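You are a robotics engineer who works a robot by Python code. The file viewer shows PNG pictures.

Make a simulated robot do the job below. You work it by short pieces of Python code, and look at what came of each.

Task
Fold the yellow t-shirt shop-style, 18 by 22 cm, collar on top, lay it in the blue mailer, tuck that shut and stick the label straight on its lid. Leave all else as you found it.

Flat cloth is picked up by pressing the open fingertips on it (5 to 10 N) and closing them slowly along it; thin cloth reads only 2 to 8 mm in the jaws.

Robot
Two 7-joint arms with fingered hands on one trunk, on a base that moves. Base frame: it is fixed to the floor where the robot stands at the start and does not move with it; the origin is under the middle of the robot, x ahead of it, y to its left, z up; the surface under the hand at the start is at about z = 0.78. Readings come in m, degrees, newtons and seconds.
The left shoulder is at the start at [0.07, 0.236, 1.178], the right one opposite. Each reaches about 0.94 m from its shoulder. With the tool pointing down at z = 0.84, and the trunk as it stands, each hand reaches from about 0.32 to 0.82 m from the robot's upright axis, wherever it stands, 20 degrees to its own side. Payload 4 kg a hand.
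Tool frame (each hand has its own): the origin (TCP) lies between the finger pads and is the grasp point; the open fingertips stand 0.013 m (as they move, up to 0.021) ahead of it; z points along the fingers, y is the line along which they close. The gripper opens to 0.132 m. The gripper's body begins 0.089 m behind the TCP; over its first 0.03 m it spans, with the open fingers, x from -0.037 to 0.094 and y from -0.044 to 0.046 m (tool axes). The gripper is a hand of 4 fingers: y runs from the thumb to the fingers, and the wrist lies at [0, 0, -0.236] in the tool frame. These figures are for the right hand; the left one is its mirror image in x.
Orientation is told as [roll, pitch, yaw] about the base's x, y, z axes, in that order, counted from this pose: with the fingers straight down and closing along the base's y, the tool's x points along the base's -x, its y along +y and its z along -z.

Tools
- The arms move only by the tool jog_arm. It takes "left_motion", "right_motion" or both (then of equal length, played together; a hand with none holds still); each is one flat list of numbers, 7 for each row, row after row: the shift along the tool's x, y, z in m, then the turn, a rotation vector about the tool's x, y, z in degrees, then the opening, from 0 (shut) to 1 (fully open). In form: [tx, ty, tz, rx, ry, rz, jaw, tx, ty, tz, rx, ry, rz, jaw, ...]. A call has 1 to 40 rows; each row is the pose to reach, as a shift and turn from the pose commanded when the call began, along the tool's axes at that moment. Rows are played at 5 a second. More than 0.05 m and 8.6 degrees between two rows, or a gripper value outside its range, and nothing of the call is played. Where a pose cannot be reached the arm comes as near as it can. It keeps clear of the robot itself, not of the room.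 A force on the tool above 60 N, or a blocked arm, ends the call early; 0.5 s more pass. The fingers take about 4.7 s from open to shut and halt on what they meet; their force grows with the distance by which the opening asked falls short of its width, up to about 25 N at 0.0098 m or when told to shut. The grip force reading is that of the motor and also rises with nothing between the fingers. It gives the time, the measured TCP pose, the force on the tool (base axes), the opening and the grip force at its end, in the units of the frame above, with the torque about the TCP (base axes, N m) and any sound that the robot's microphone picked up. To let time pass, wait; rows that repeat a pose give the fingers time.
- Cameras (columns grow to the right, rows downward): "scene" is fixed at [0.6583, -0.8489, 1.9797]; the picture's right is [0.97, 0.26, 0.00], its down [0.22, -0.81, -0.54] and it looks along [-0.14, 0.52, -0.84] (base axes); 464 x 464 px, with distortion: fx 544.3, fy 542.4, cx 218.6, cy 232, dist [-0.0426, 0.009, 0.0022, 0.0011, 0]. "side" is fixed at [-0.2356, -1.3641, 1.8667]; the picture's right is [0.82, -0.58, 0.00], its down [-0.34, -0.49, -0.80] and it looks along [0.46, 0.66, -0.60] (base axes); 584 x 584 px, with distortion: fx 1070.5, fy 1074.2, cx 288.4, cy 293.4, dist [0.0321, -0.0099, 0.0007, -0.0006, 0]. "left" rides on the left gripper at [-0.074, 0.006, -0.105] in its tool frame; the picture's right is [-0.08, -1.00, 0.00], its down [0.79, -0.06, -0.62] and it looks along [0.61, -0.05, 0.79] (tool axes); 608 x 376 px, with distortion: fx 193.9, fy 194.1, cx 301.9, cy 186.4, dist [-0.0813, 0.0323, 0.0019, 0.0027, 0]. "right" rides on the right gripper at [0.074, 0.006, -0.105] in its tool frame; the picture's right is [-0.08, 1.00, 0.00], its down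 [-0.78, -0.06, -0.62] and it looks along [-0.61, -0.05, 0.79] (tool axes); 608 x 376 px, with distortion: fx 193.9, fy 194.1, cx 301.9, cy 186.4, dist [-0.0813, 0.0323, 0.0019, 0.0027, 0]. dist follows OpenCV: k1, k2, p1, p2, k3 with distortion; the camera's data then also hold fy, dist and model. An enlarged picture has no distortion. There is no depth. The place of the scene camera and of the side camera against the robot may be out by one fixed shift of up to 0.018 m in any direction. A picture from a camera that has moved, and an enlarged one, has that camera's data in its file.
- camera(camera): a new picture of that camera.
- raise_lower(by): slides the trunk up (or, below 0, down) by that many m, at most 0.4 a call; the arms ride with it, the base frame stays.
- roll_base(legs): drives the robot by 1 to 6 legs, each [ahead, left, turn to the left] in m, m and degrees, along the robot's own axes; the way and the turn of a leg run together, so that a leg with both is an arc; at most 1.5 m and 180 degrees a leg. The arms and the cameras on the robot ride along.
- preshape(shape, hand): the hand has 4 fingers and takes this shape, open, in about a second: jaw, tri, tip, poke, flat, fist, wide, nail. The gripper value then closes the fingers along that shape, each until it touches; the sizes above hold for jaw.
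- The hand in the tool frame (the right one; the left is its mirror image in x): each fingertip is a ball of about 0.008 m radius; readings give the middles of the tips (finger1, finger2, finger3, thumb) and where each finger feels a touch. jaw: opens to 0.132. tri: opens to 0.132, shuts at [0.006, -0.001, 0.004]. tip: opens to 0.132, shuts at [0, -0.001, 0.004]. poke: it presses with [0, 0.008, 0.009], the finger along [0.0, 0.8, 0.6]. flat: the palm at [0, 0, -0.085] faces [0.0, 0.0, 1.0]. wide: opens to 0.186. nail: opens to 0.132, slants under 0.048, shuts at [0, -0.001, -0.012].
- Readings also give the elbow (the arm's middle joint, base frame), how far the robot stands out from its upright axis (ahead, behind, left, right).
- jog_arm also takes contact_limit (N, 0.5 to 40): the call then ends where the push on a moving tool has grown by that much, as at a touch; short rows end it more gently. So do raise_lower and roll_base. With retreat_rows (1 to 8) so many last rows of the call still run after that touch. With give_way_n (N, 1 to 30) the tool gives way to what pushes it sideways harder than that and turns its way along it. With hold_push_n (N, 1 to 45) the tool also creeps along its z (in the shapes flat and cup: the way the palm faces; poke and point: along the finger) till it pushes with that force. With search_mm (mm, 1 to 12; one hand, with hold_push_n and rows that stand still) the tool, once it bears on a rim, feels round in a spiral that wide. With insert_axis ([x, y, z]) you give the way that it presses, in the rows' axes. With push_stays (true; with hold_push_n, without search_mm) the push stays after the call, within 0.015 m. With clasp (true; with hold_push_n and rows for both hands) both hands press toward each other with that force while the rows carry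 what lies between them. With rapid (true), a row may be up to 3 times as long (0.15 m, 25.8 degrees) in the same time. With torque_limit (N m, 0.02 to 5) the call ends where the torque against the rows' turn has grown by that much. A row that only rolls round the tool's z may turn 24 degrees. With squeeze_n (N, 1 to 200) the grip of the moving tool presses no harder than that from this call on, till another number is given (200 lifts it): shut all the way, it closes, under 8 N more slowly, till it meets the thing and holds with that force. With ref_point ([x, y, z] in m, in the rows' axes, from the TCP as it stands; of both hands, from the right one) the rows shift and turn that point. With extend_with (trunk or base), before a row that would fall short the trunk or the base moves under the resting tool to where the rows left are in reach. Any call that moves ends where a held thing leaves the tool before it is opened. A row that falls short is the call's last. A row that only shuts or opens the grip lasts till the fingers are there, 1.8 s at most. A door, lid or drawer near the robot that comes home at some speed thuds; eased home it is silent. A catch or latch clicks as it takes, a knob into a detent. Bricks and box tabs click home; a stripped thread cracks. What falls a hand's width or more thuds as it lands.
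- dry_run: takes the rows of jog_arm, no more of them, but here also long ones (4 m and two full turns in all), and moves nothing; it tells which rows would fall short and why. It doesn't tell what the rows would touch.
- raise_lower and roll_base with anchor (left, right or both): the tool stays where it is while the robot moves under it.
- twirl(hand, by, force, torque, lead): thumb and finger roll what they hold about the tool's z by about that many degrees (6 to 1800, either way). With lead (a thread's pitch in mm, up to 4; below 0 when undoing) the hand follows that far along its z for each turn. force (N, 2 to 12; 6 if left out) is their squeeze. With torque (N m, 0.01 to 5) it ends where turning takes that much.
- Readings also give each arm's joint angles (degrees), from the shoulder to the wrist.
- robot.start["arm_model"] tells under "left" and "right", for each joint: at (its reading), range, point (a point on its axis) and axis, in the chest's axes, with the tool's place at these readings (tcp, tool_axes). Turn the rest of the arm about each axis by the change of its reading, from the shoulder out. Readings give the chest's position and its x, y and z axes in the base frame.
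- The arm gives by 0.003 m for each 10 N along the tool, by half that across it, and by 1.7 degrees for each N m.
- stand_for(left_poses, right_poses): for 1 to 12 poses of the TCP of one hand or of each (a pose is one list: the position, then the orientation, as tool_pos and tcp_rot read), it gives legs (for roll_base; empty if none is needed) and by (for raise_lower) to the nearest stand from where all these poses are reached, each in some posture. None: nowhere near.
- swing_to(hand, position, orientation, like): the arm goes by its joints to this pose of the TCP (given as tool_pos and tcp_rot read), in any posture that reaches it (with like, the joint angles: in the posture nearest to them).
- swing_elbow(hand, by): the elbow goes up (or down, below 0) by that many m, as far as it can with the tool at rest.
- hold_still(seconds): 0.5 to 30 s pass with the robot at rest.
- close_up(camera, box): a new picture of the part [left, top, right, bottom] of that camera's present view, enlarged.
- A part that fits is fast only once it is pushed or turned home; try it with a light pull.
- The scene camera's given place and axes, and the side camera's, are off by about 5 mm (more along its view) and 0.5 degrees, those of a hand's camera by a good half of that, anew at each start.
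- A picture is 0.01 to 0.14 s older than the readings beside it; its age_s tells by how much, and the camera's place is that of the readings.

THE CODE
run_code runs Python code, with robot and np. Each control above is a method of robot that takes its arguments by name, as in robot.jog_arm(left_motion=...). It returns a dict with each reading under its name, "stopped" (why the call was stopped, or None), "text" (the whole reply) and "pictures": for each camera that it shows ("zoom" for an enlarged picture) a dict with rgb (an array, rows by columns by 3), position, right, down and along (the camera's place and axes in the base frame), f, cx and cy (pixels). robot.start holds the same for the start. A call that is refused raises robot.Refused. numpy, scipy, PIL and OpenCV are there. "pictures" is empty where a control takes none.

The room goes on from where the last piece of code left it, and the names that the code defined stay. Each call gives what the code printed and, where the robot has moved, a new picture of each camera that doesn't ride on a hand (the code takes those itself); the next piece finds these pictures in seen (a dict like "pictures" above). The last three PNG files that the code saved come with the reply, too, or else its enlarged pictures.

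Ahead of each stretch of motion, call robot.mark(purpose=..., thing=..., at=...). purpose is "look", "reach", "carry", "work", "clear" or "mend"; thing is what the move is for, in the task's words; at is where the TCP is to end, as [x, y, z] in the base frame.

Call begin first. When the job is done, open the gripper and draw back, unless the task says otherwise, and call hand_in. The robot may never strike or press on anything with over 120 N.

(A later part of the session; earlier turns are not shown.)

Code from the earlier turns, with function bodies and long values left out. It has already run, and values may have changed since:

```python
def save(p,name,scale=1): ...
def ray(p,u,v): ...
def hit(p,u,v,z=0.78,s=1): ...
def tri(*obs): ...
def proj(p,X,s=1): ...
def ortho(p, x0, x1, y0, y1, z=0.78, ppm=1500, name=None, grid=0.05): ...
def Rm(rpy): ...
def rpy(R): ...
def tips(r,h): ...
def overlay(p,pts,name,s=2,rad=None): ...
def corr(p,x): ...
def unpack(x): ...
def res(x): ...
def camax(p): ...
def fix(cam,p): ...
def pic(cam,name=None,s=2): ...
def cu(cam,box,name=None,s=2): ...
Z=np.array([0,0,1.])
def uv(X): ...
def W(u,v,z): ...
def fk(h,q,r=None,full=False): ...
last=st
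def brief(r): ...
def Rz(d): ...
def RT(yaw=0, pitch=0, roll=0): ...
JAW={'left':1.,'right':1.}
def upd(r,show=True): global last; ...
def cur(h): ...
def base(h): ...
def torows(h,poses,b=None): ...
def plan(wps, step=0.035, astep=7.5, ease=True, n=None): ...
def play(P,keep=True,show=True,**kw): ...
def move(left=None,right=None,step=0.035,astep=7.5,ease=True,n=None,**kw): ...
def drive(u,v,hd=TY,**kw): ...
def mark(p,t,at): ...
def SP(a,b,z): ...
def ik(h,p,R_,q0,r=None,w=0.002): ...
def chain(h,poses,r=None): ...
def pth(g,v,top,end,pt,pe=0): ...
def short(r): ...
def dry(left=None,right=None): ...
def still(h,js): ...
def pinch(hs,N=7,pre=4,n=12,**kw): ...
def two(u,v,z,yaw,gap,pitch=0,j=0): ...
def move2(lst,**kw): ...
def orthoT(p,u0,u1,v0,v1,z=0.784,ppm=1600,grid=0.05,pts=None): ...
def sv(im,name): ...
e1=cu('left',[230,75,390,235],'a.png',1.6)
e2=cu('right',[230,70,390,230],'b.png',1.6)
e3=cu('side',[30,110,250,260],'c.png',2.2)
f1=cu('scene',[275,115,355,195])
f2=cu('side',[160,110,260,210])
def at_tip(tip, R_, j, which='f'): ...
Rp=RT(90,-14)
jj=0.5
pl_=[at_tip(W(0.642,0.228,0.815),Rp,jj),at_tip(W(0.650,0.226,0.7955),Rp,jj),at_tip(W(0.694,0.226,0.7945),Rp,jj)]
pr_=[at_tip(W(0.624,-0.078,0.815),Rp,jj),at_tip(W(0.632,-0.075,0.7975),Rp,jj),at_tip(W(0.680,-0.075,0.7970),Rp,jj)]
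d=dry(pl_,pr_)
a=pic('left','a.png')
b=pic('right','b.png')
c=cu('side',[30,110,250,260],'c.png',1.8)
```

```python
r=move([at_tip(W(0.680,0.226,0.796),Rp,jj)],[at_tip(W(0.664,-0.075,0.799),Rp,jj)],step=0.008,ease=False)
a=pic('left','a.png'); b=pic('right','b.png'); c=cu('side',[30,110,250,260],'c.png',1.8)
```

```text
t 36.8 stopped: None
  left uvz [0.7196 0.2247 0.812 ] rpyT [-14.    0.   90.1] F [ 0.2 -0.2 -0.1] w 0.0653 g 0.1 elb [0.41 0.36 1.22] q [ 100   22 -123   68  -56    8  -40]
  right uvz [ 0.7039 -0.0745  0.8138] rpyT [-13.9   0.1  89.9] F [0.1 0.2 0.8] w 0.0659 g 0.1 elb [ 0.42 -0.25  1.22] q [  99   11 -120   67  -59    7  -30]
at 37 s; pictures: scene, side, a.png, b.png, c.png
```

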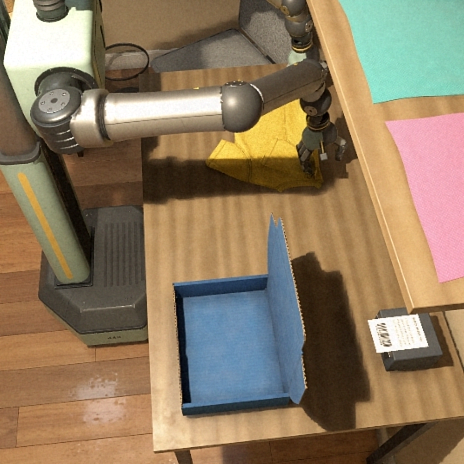

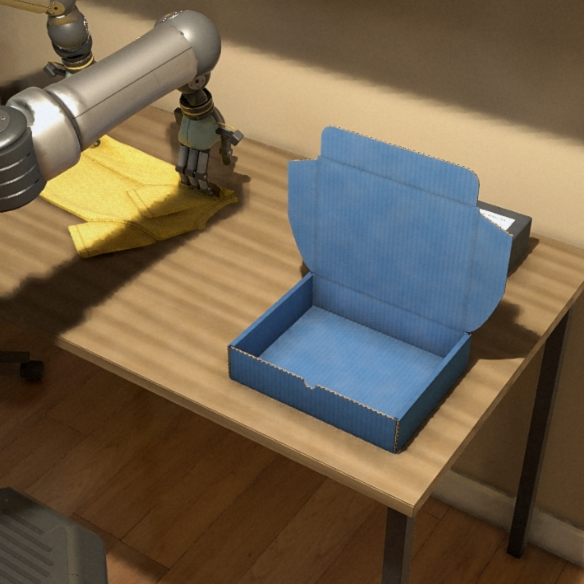

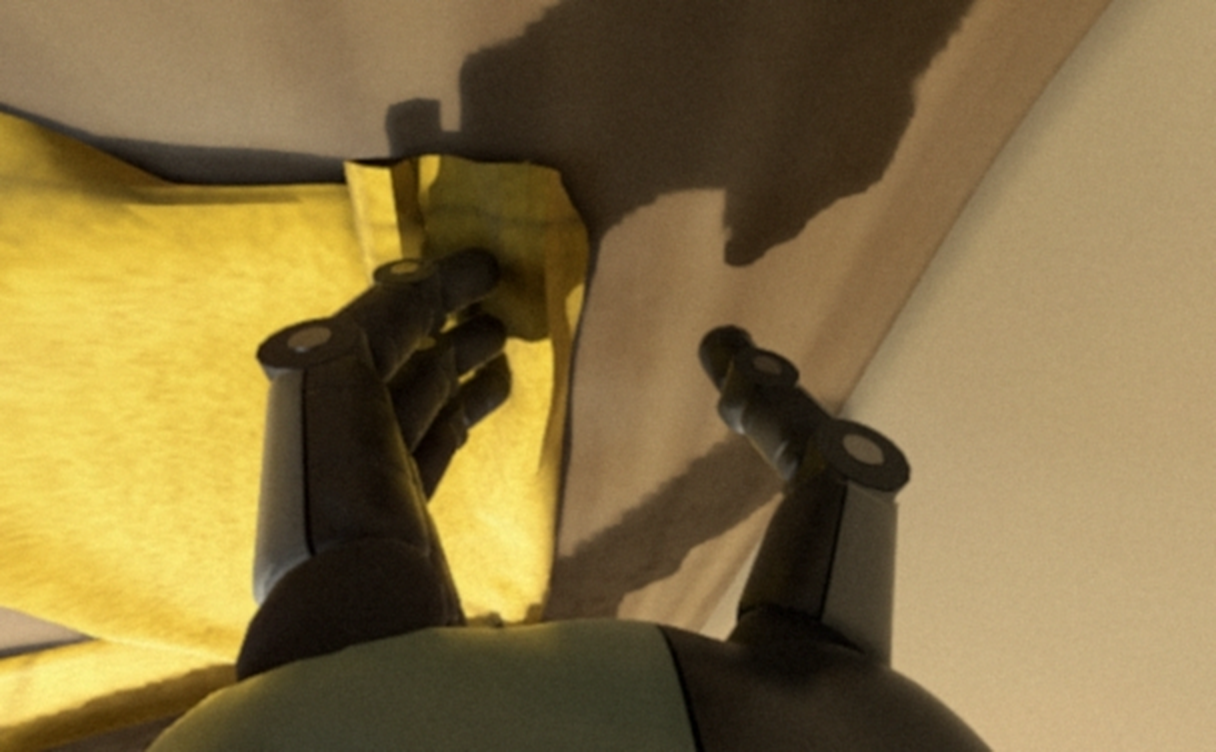

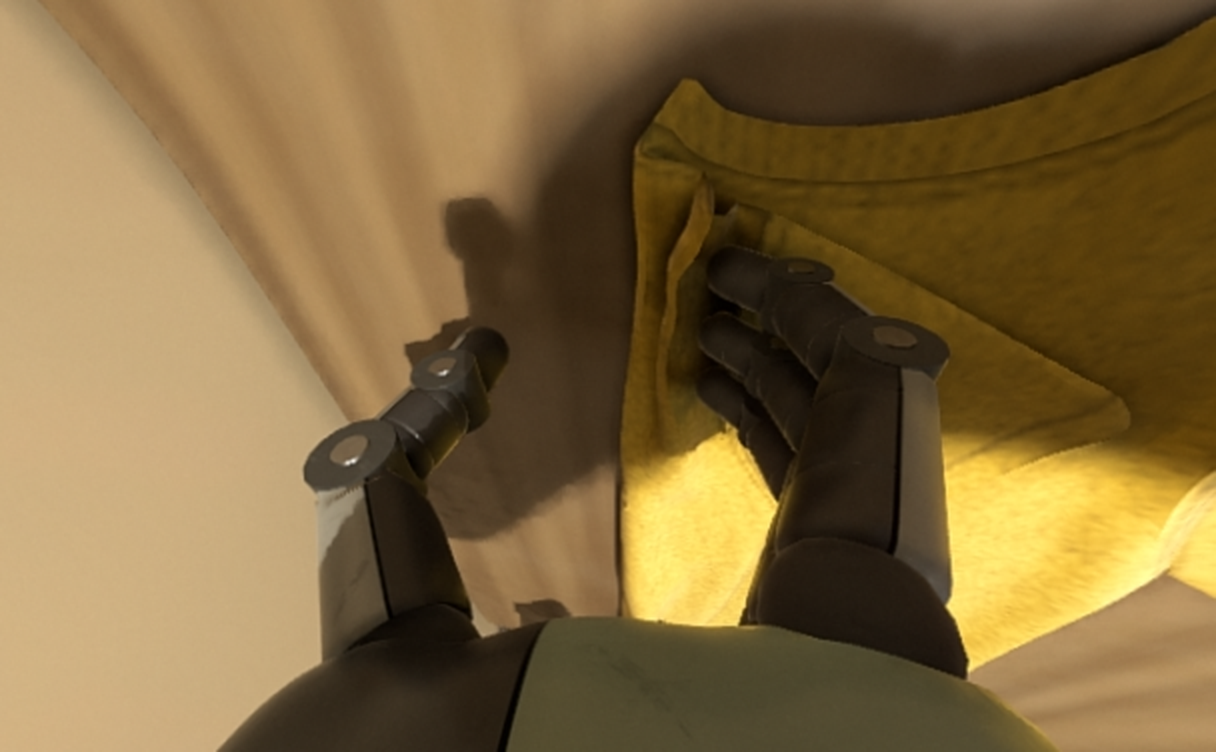

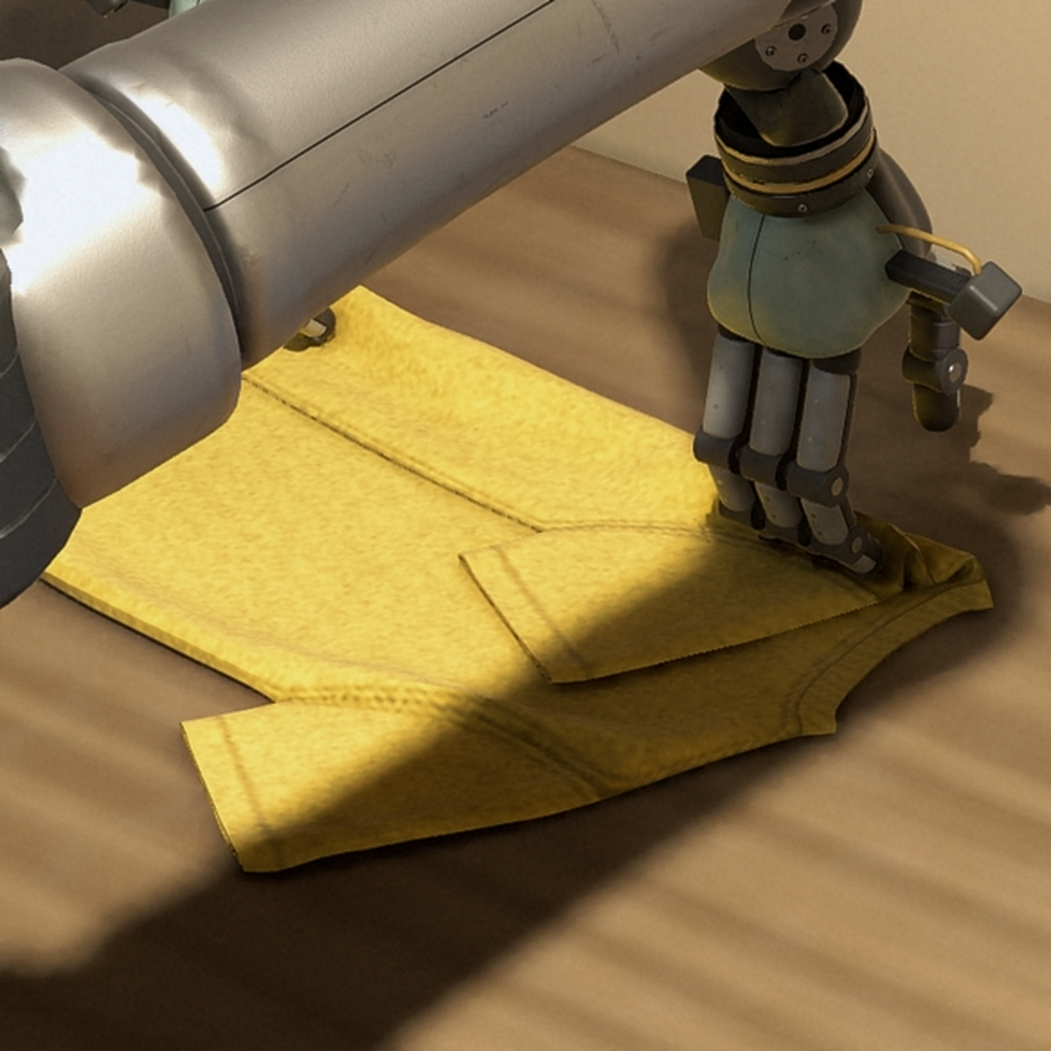

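```python
d=cu('scene',[195,60,345,210])
sv(np.vstack([orthoT(d,0.36,0.76,-0.2,0.34),orthoT(c,0.36,0.76,-0.2,0.34)]),'a.png')
sv(np.hstack([orthoT(a,0.36,0.76,0.06,0.34),orthoT(b,0.36,0.76,-0.2,0.06)]),'b.png')
```

```text
at 37 s; pictures: a.png, b.png
```

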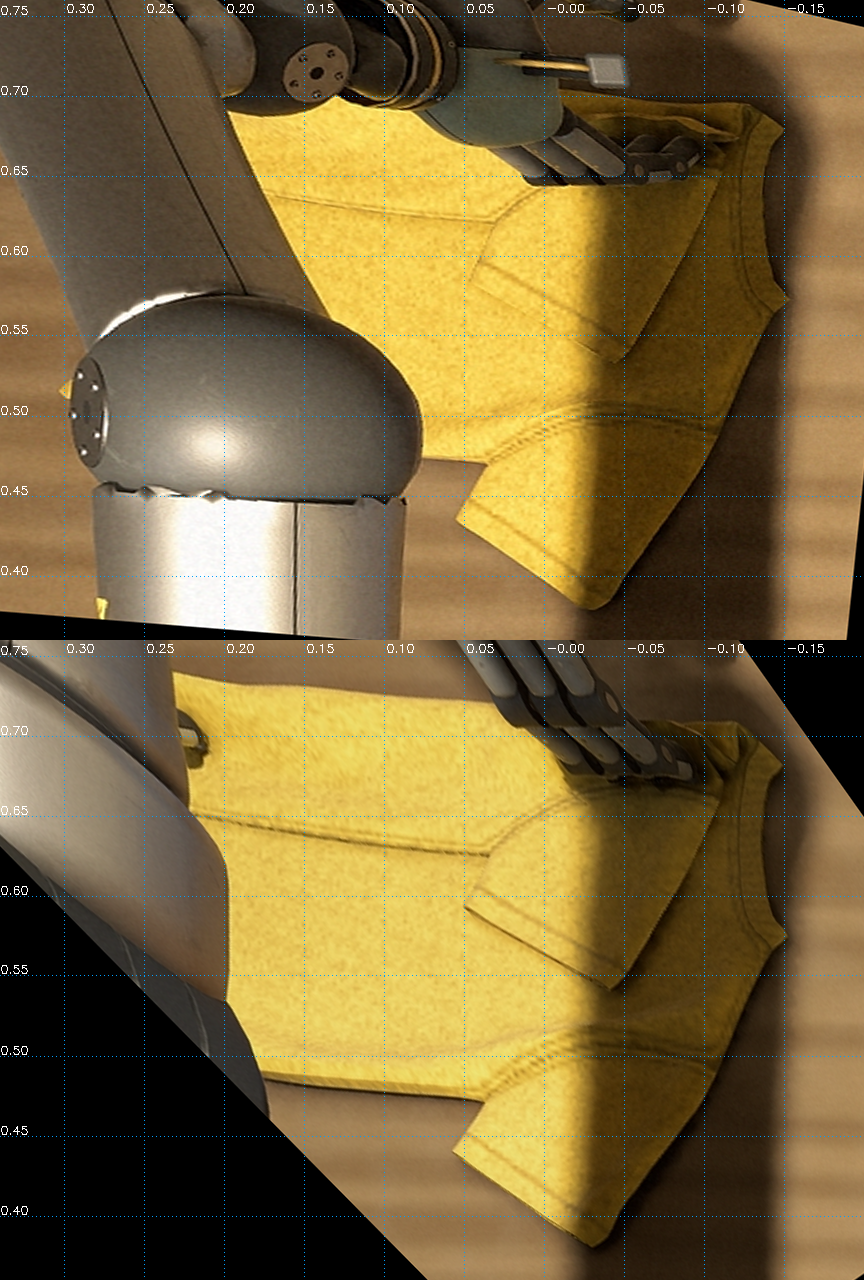

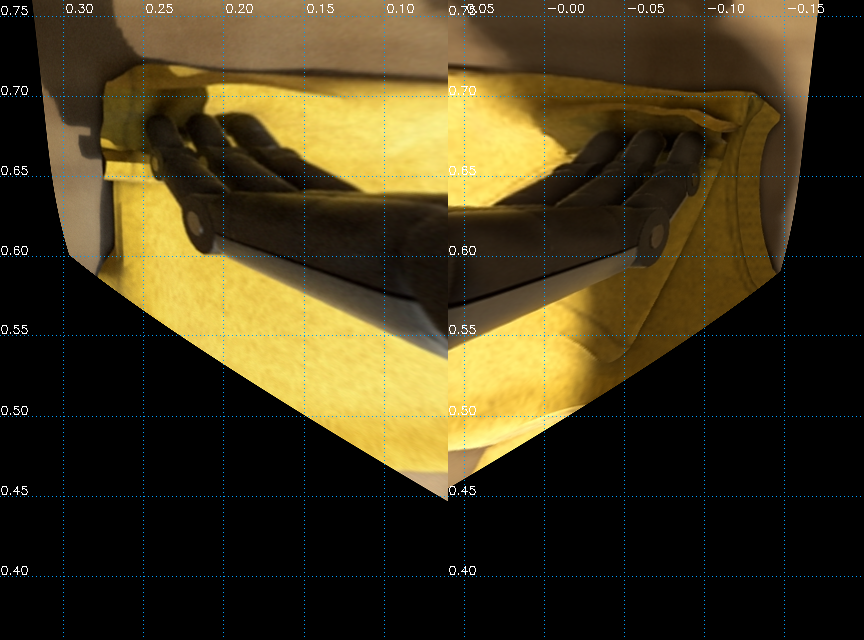

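```python
def span(f,t,z,pitch=0):
    # pose with the middle finger over f=(u,v) and the thumb over t=(u,v)
    f=np.array(f);t=np.array(t);d=t-f;Ls=np.linalg.norm(d);m=(f+t)/2-0.001*d/Ls
    return (W(m[0],m[1],z),RT(90+np.degrees(np.arctan2(d[1],d[0])),pitch),(Ls-0.018)/0.132)
def up(p,dz): return (p[0]+Z*dz,p[1],p[2])
def here(h,dz=0,du=0,dv=0,j=None):
    p,R_=base(h); return (p+W(du,dv,dz),R_,JAW[h] if j is None else j)
sL=span((0.613,0.232),(0.674,0.232),0.806,-1.5); sR=span((0.568,-0.097),(0.662,-0.068),0.807,-1)
eL=span((0.570,0.232),(0.676,0.232),0.806,-1.5); eR=span((0.552,-0.097),(0.678,-0.068),0.807,-1)
print(sL[2],sR[2],eL[2],eR[2])
mark('mend','yellow t-shirt',sR[0])
r=move([here('left',0.022,-0.008),up(sL,0.026),sL],[here('right',0.022,-0.008),up(sR,0.026),sR],step=0.018,astep=4)
print(uv(tips(last,'left')),uv(tips(last,'right')))
a=pic('left','a.png'); b=pic('right','b.png'); c=cu('side',[30,110,250,260],'c.png',1.8)
```

```text
0.32575757575757613 0.6088768478070885 0.6666666666666673 0.8431381672525795
t 39.5 stopped: None
  left uvz [0.6436 0.2308 0.8069] rpyT [-1.5  0.  90. ] F [-0.3  0.  -0.4] w 0.0437 g 0.0 elb [0.4  0.38 1.22] q [ 101   24 -123   75  -64   16  -38]
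  right uvz [ 0.6156 -0.0825  0.8069] rpyT [ -1.    0.4 107.1] F [0.  0.  0.3] w 0.0791 g 0.0 elb [ 0.42 -0.27  1.23] q [ 102   14 -122   78  -63   16  -42]
[[0.6139 0.2543 0.8008]
 [0.6143 0.2301 0.8011]
 [0.614  0.2074 0.8008]
 [0.6743 0.2317 0.805 ]] [[ 0.5771 -0.1181  0.7993]
 [ 0.5698 -0.096   0.8008]
 [ 0.564  -0.0738  0.8008]
 [ 0.6623 -0.0682  0.8042]]
at 39 s; pictures: scene, side, a.png, b.png, c.png
```

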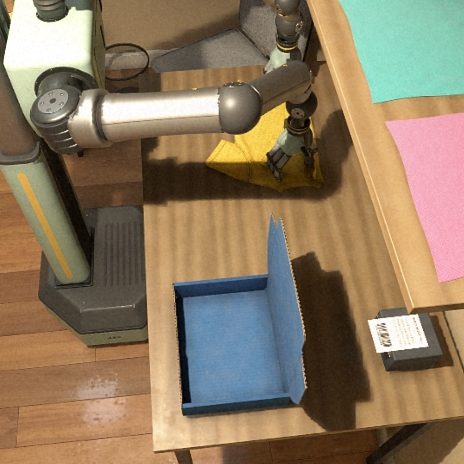

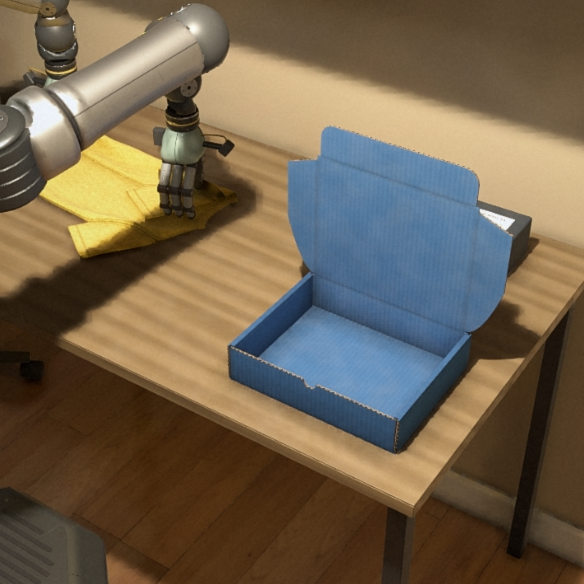

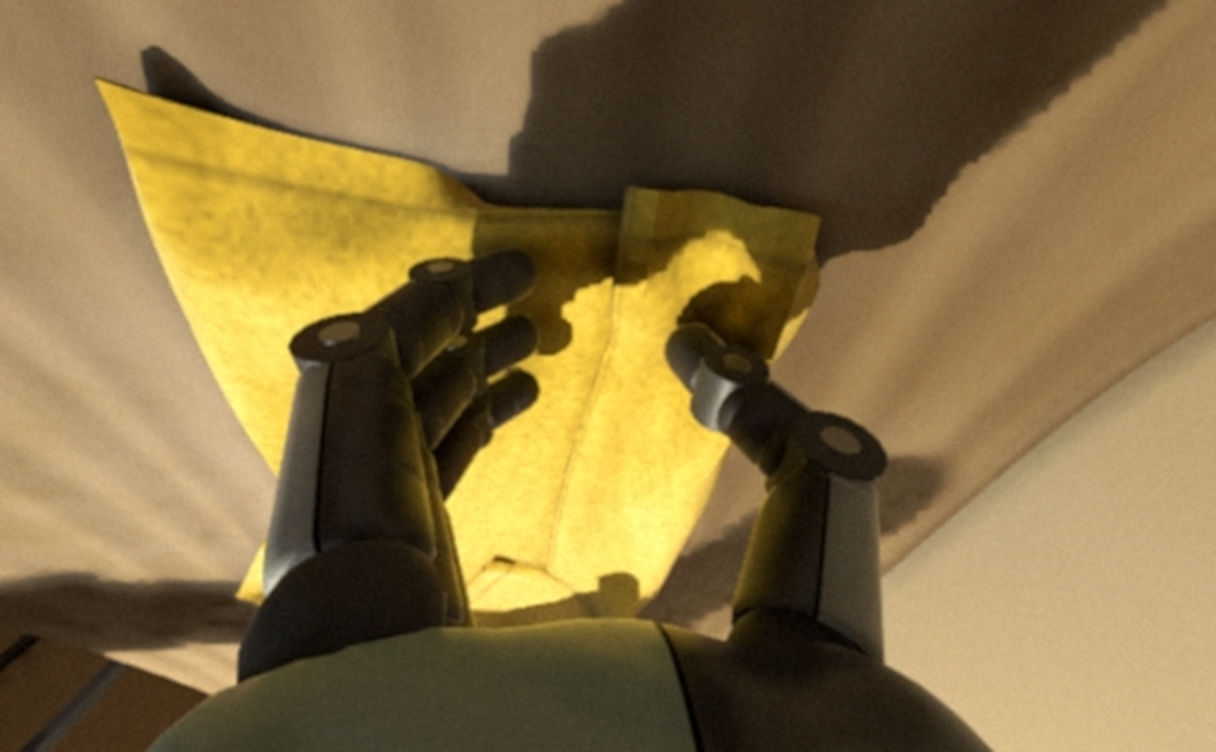

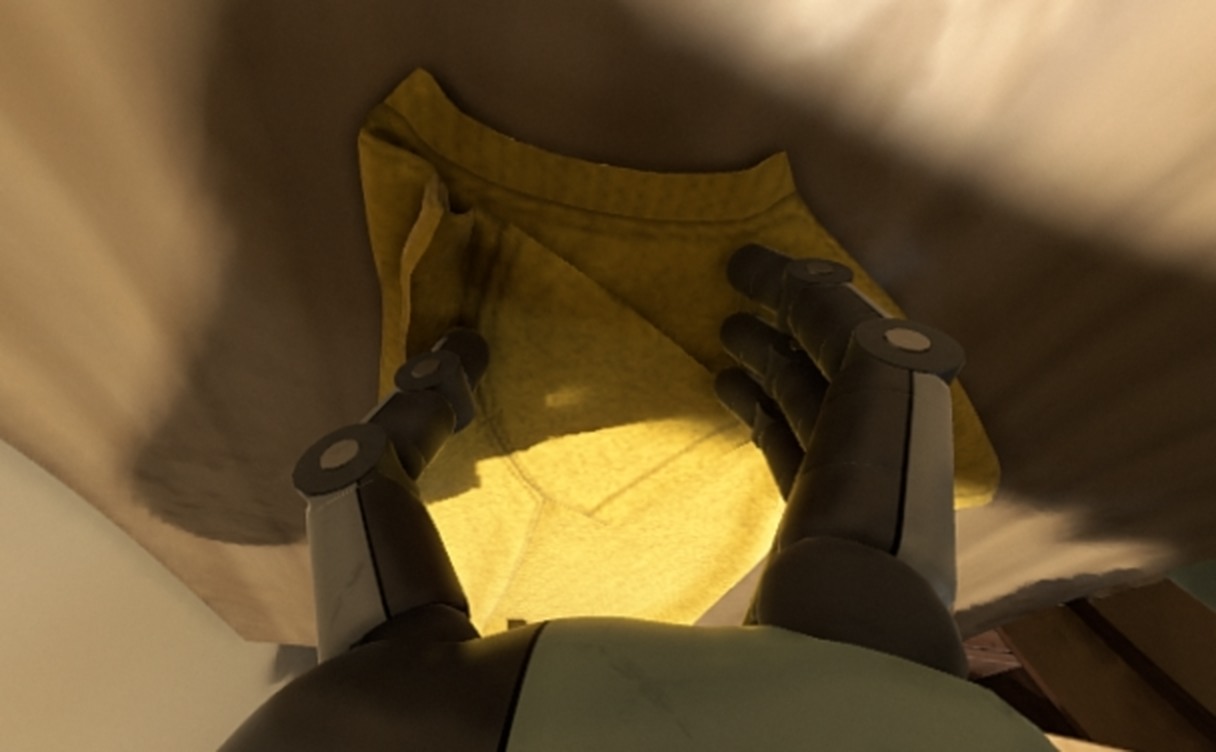

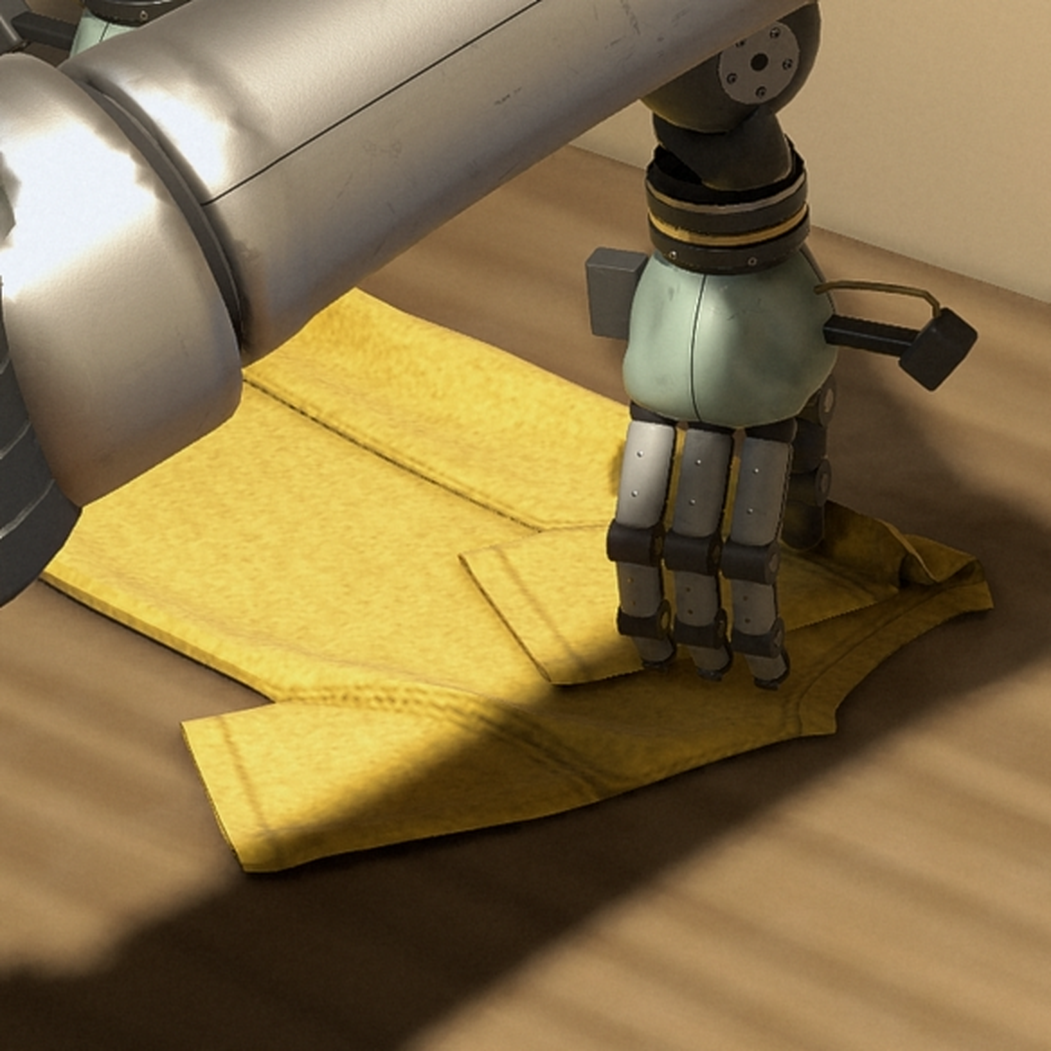

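```python
P=plan({'left':[eL],'right':[eR]},ease=False,n=8)
P={h:still(h,[JAW[h]]*5)+P[h] for h in P}
r=play(P,hold_push_n=4)
print([l for l in r['text'].split('\n') if 'touch' in l or 'finger' in l])
a=pic('left','a.png'); b=pic('right','b.png'); c=cu('side',[30,110,250,260],'c.png',1.8)
```

```text
t 42.6 stopped: None
  left uvz [0.624  0.2306 0.794 ] rpyT [-1.4  0.1 90.1] F [ 0.9 -0.8  2.5] w 0.091 g 0.1 elb [0.4  0.39 1.22] q [ 101   27 -122   80  -63   13  -36]
  right uvz [ 0.6152 -0.0818  0.7963] rpyT [ -1.    0.4 103. ] F [0.5 0.2 3.3] w 0.1145 g 0.7 elb [ 0.42 -0.27  1.22] q [ 100   14 -122   77  -63   15  -39]
['left_fingertips: [[-0.0233, 0.0582, 0.0036], [0.0, 0.059, 0.0031], [0.0232, 0.0584, 0.005], [-0.0003, -0.0594, 0.0034]]', 'right_fingertips: [[0.0229, 0.0639, 0.0052], [-0.0001, 0.0685, 0.0053], [-0.023, 0.0679, 0.005], [0.0, -0.0698, 0.002]]']
at 44 s; pictures: scene, side, a.png, b.png, c.png
```

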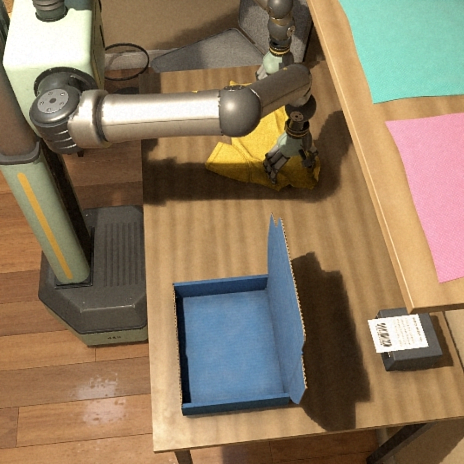

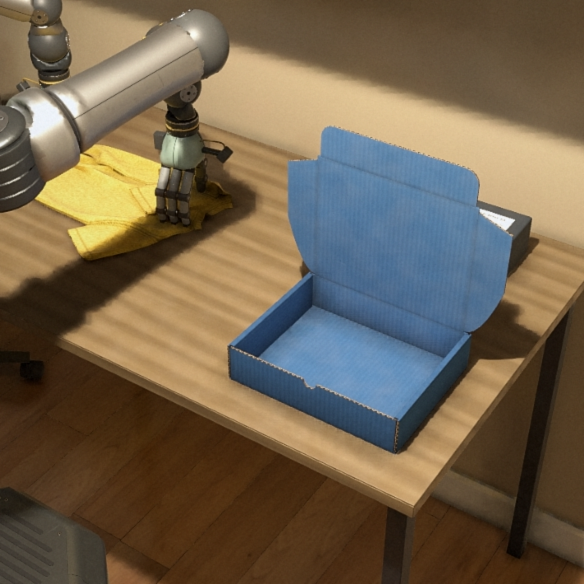

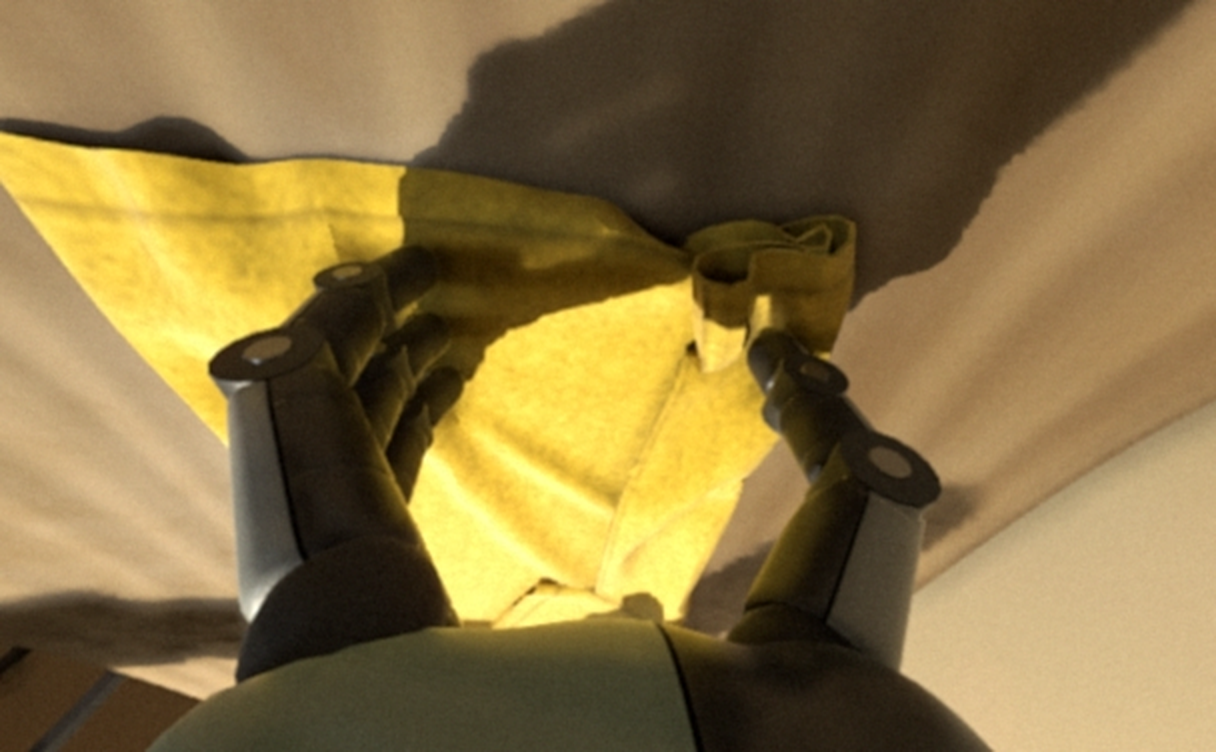

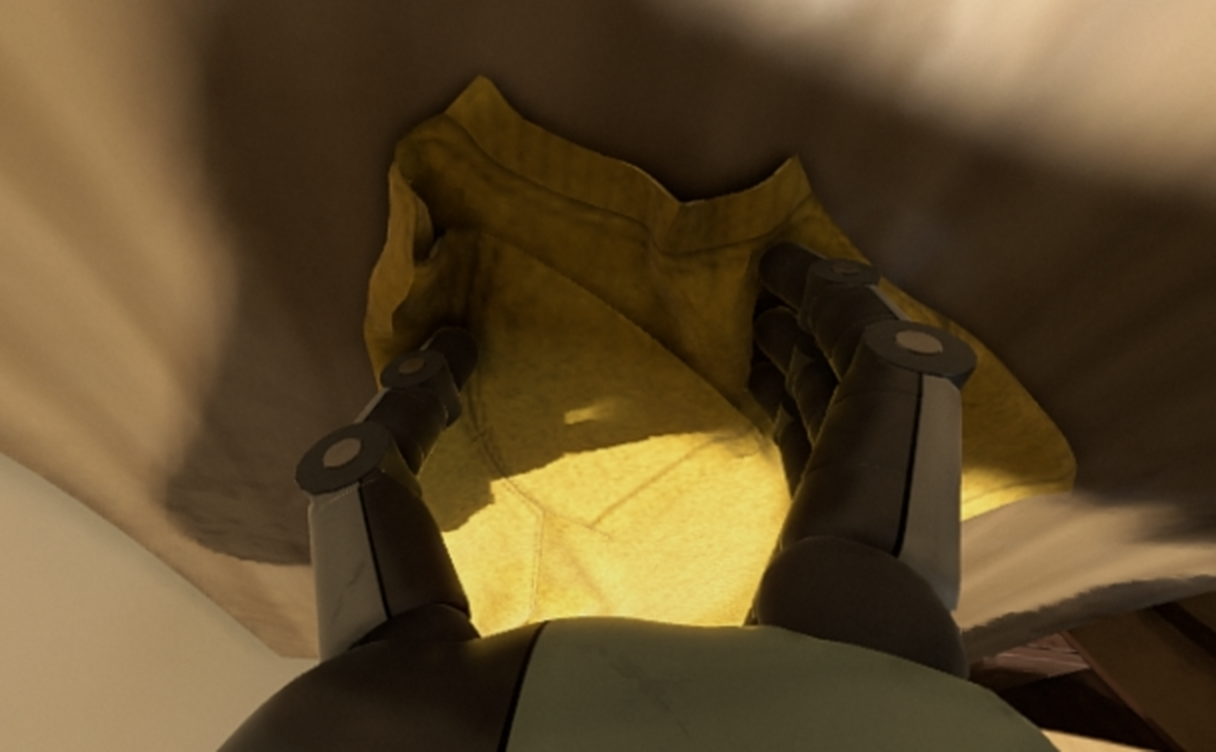

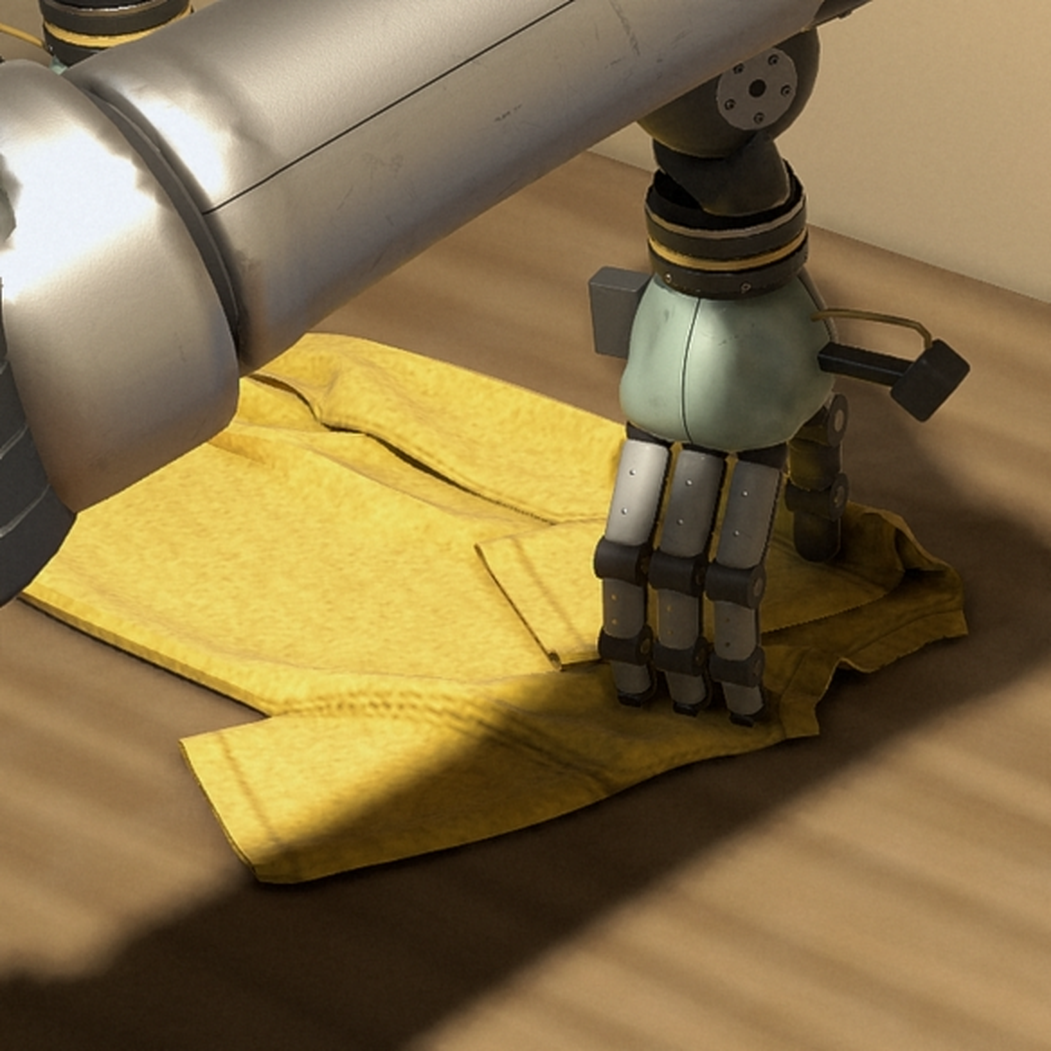

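```python
e1=cu('left',[300,80,460,240],'a.png',1.8)
d=cu('scene',[195,60,345,210],'d.png')
sv(np.vstack([orthoT(c,0.36,0.76,-0.2,0.34),np.hstack([orthoT(a,0.36,0.76,0.06,0.34),orthoT(b,0.36,0.76,-0.2,0.06)])]),'b.png')
```

```text
at 44 s; pictures: a.png, d.png, b.png
```

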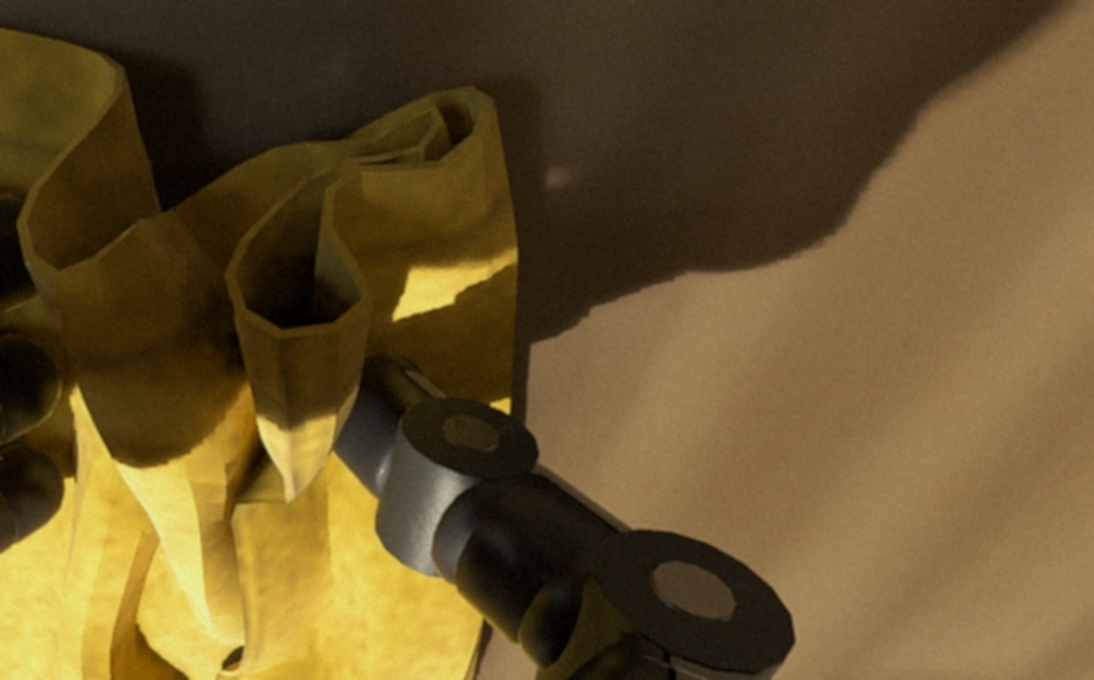

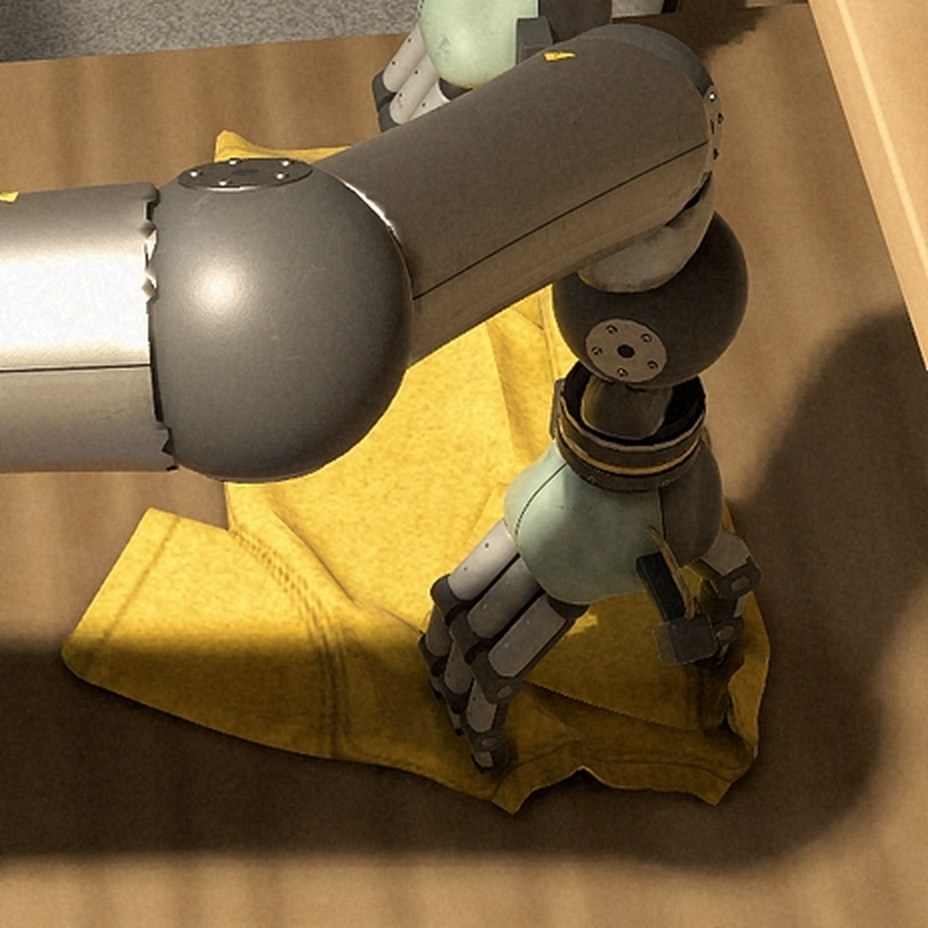

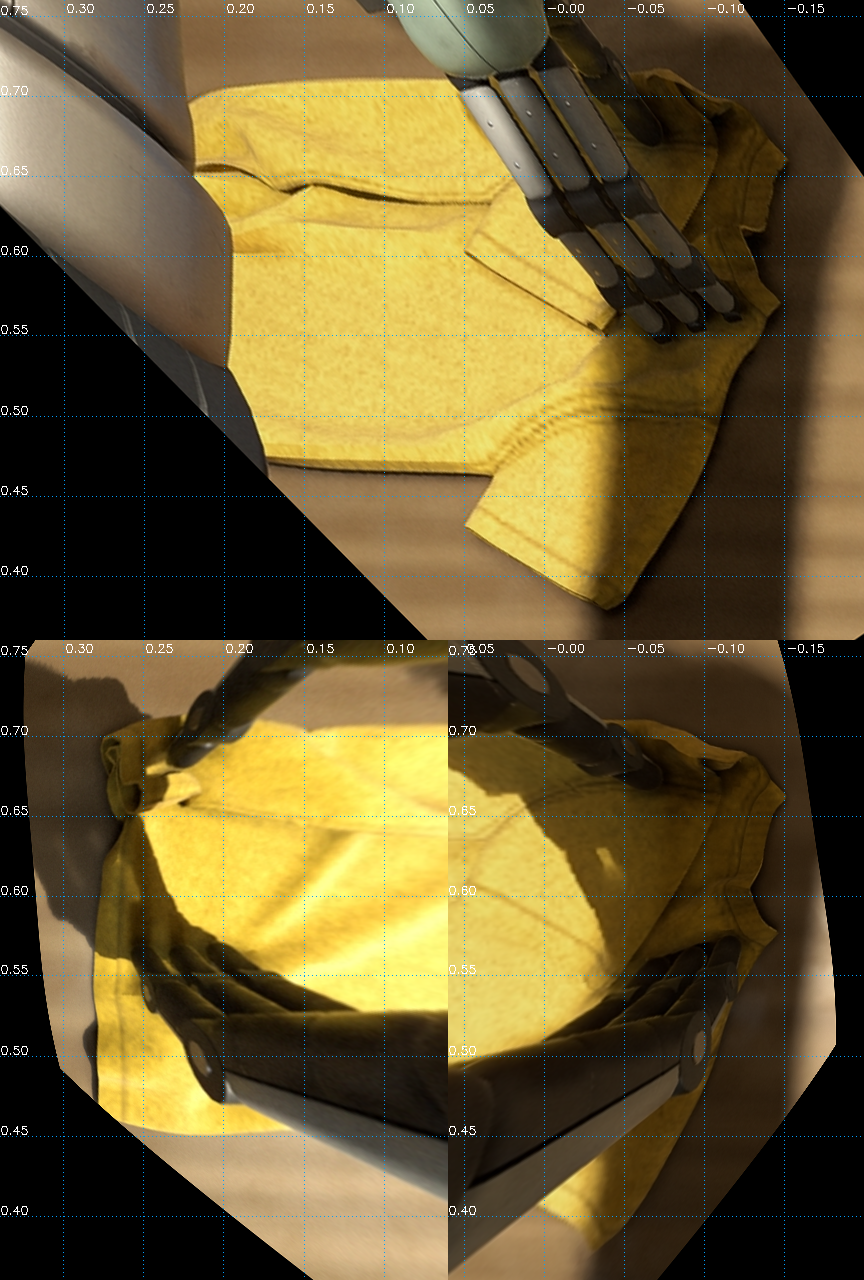

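```python
print(r['text'])
r=upd(robot.hold_still(seconds=0.5))
print([l for l in r['text'].split('\n') if 'touch' in l or 'finger' in l or 'mean' in l])
a=pic('left','a.png'); b=pic('right','b.png'); c=cu('side',[30,110,250,260],'c.png',1.8)
```

```text
clock: 42.6
left_tool_pos: [0.4999, 0.4389, 0.794]
left_tcp_rot: [-1.4, 0.1, 111.1]
left_contact_force: [1.1, -0.4, 2.5]
left_wrist_torque: [0.02, 0.12, 0.02]
left_gripper_width: 0.091
left_gripper_force: 0.1
left_shape: jaw
left_fingertips: [[-0.0233, 0.0582, 0.0036], [0.0, 0.059, 0.0031], [0.0232, 0.0584, 0.005], [-0.0003, -0.0594, 0.0034]]
left_joint angles: [100.6, 26.6, -122.4, 79.9, -63.2, 12.7, -35.9]
left_elbow: [0.2341, 0.506, 1.22]
right_tool_pos: [0.6037, 0.1441, 0.7963]
right_tcp_rot: [-1.0, 0.4, 124.0]
right_contact_force: [0.4, 0.4, 3.3]
right_wrist_torque: [-0.07, 0.03, 0.03]
right_gripper_width: 0.1145
right_gripper_force: 0.7
right_shape: jaw
right_fingertips: [[0.0229, 0.0639, 0.0052], [-0.0001, 0.0685, 0.0053], [-0.023, 0.0679, 0.005], [0.0, -0.0698, 0.002]]
right_joint angles: [100.3, 13.7, -121.6, 77.1, -63.1, 14.8, -38.7]
right_elbow: [0.4891, -0.1021, 1.222]
left joints allow a turn about the tool's z of: [150.0, -220.0]
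right joints allow a turn about the tool's z of: [220.0, -150.0]
trunk travel left (down, up): [-0.656, 0.284]
robot x, y, heading: [0.0009, 0.0233, 21.0]
stands out: [0.69, 0.29, 0.46, 0.38]
chest position: [0.0049, 0.0264, 1.1766]
chest axes: [[0.9345, 0.356, -0.0042], [-0.356, 0.9345, -0.0005], [0.0038, 0.0019, 1.0]]
t 44.7 stopped: None
  left uvz [0.6229 0.2305 0.7942] rpyT [-1.4  0.1 90. ] F [-1.  -0.4  3.5] w 0.0454 g 0.4 elb [0.4  0.39 1.22] q [ 101   27 -122   80  -63   13  -36]
  right uvz [ 0.6151 -0.0819  0.7969] rpyT [ -1.    0.4 103. ] F [-0.5  0.4  5.1] w 0.1021 g 1.3 elb [ 0.42 -0.27  1.22] q [ 100   14 -122   77  -63   15  -39]
['left_mean force: [-0.69, -0.66, 3.42]', 'left_fingertips: [[-0.0229, 0.0331, 0.0056], [0.0002, 0.0332, 0.0047], [0.0227, 0.034, 0.0047], [-0.0003, -0.0281, 0.0028]]', 'right_mean force: [-0.6, 0.21, 5.09]', 'right_fingertips: [[0.0231, 0.0585, 0.0066], [-0.0004, 0.06, 0.0049], [-0.0227, 0.061, 0.0049], [0.0001, -0.0573, 0.0041]]']
at 45 s; pictures: scene, side, a.png, b.png, c.png
```

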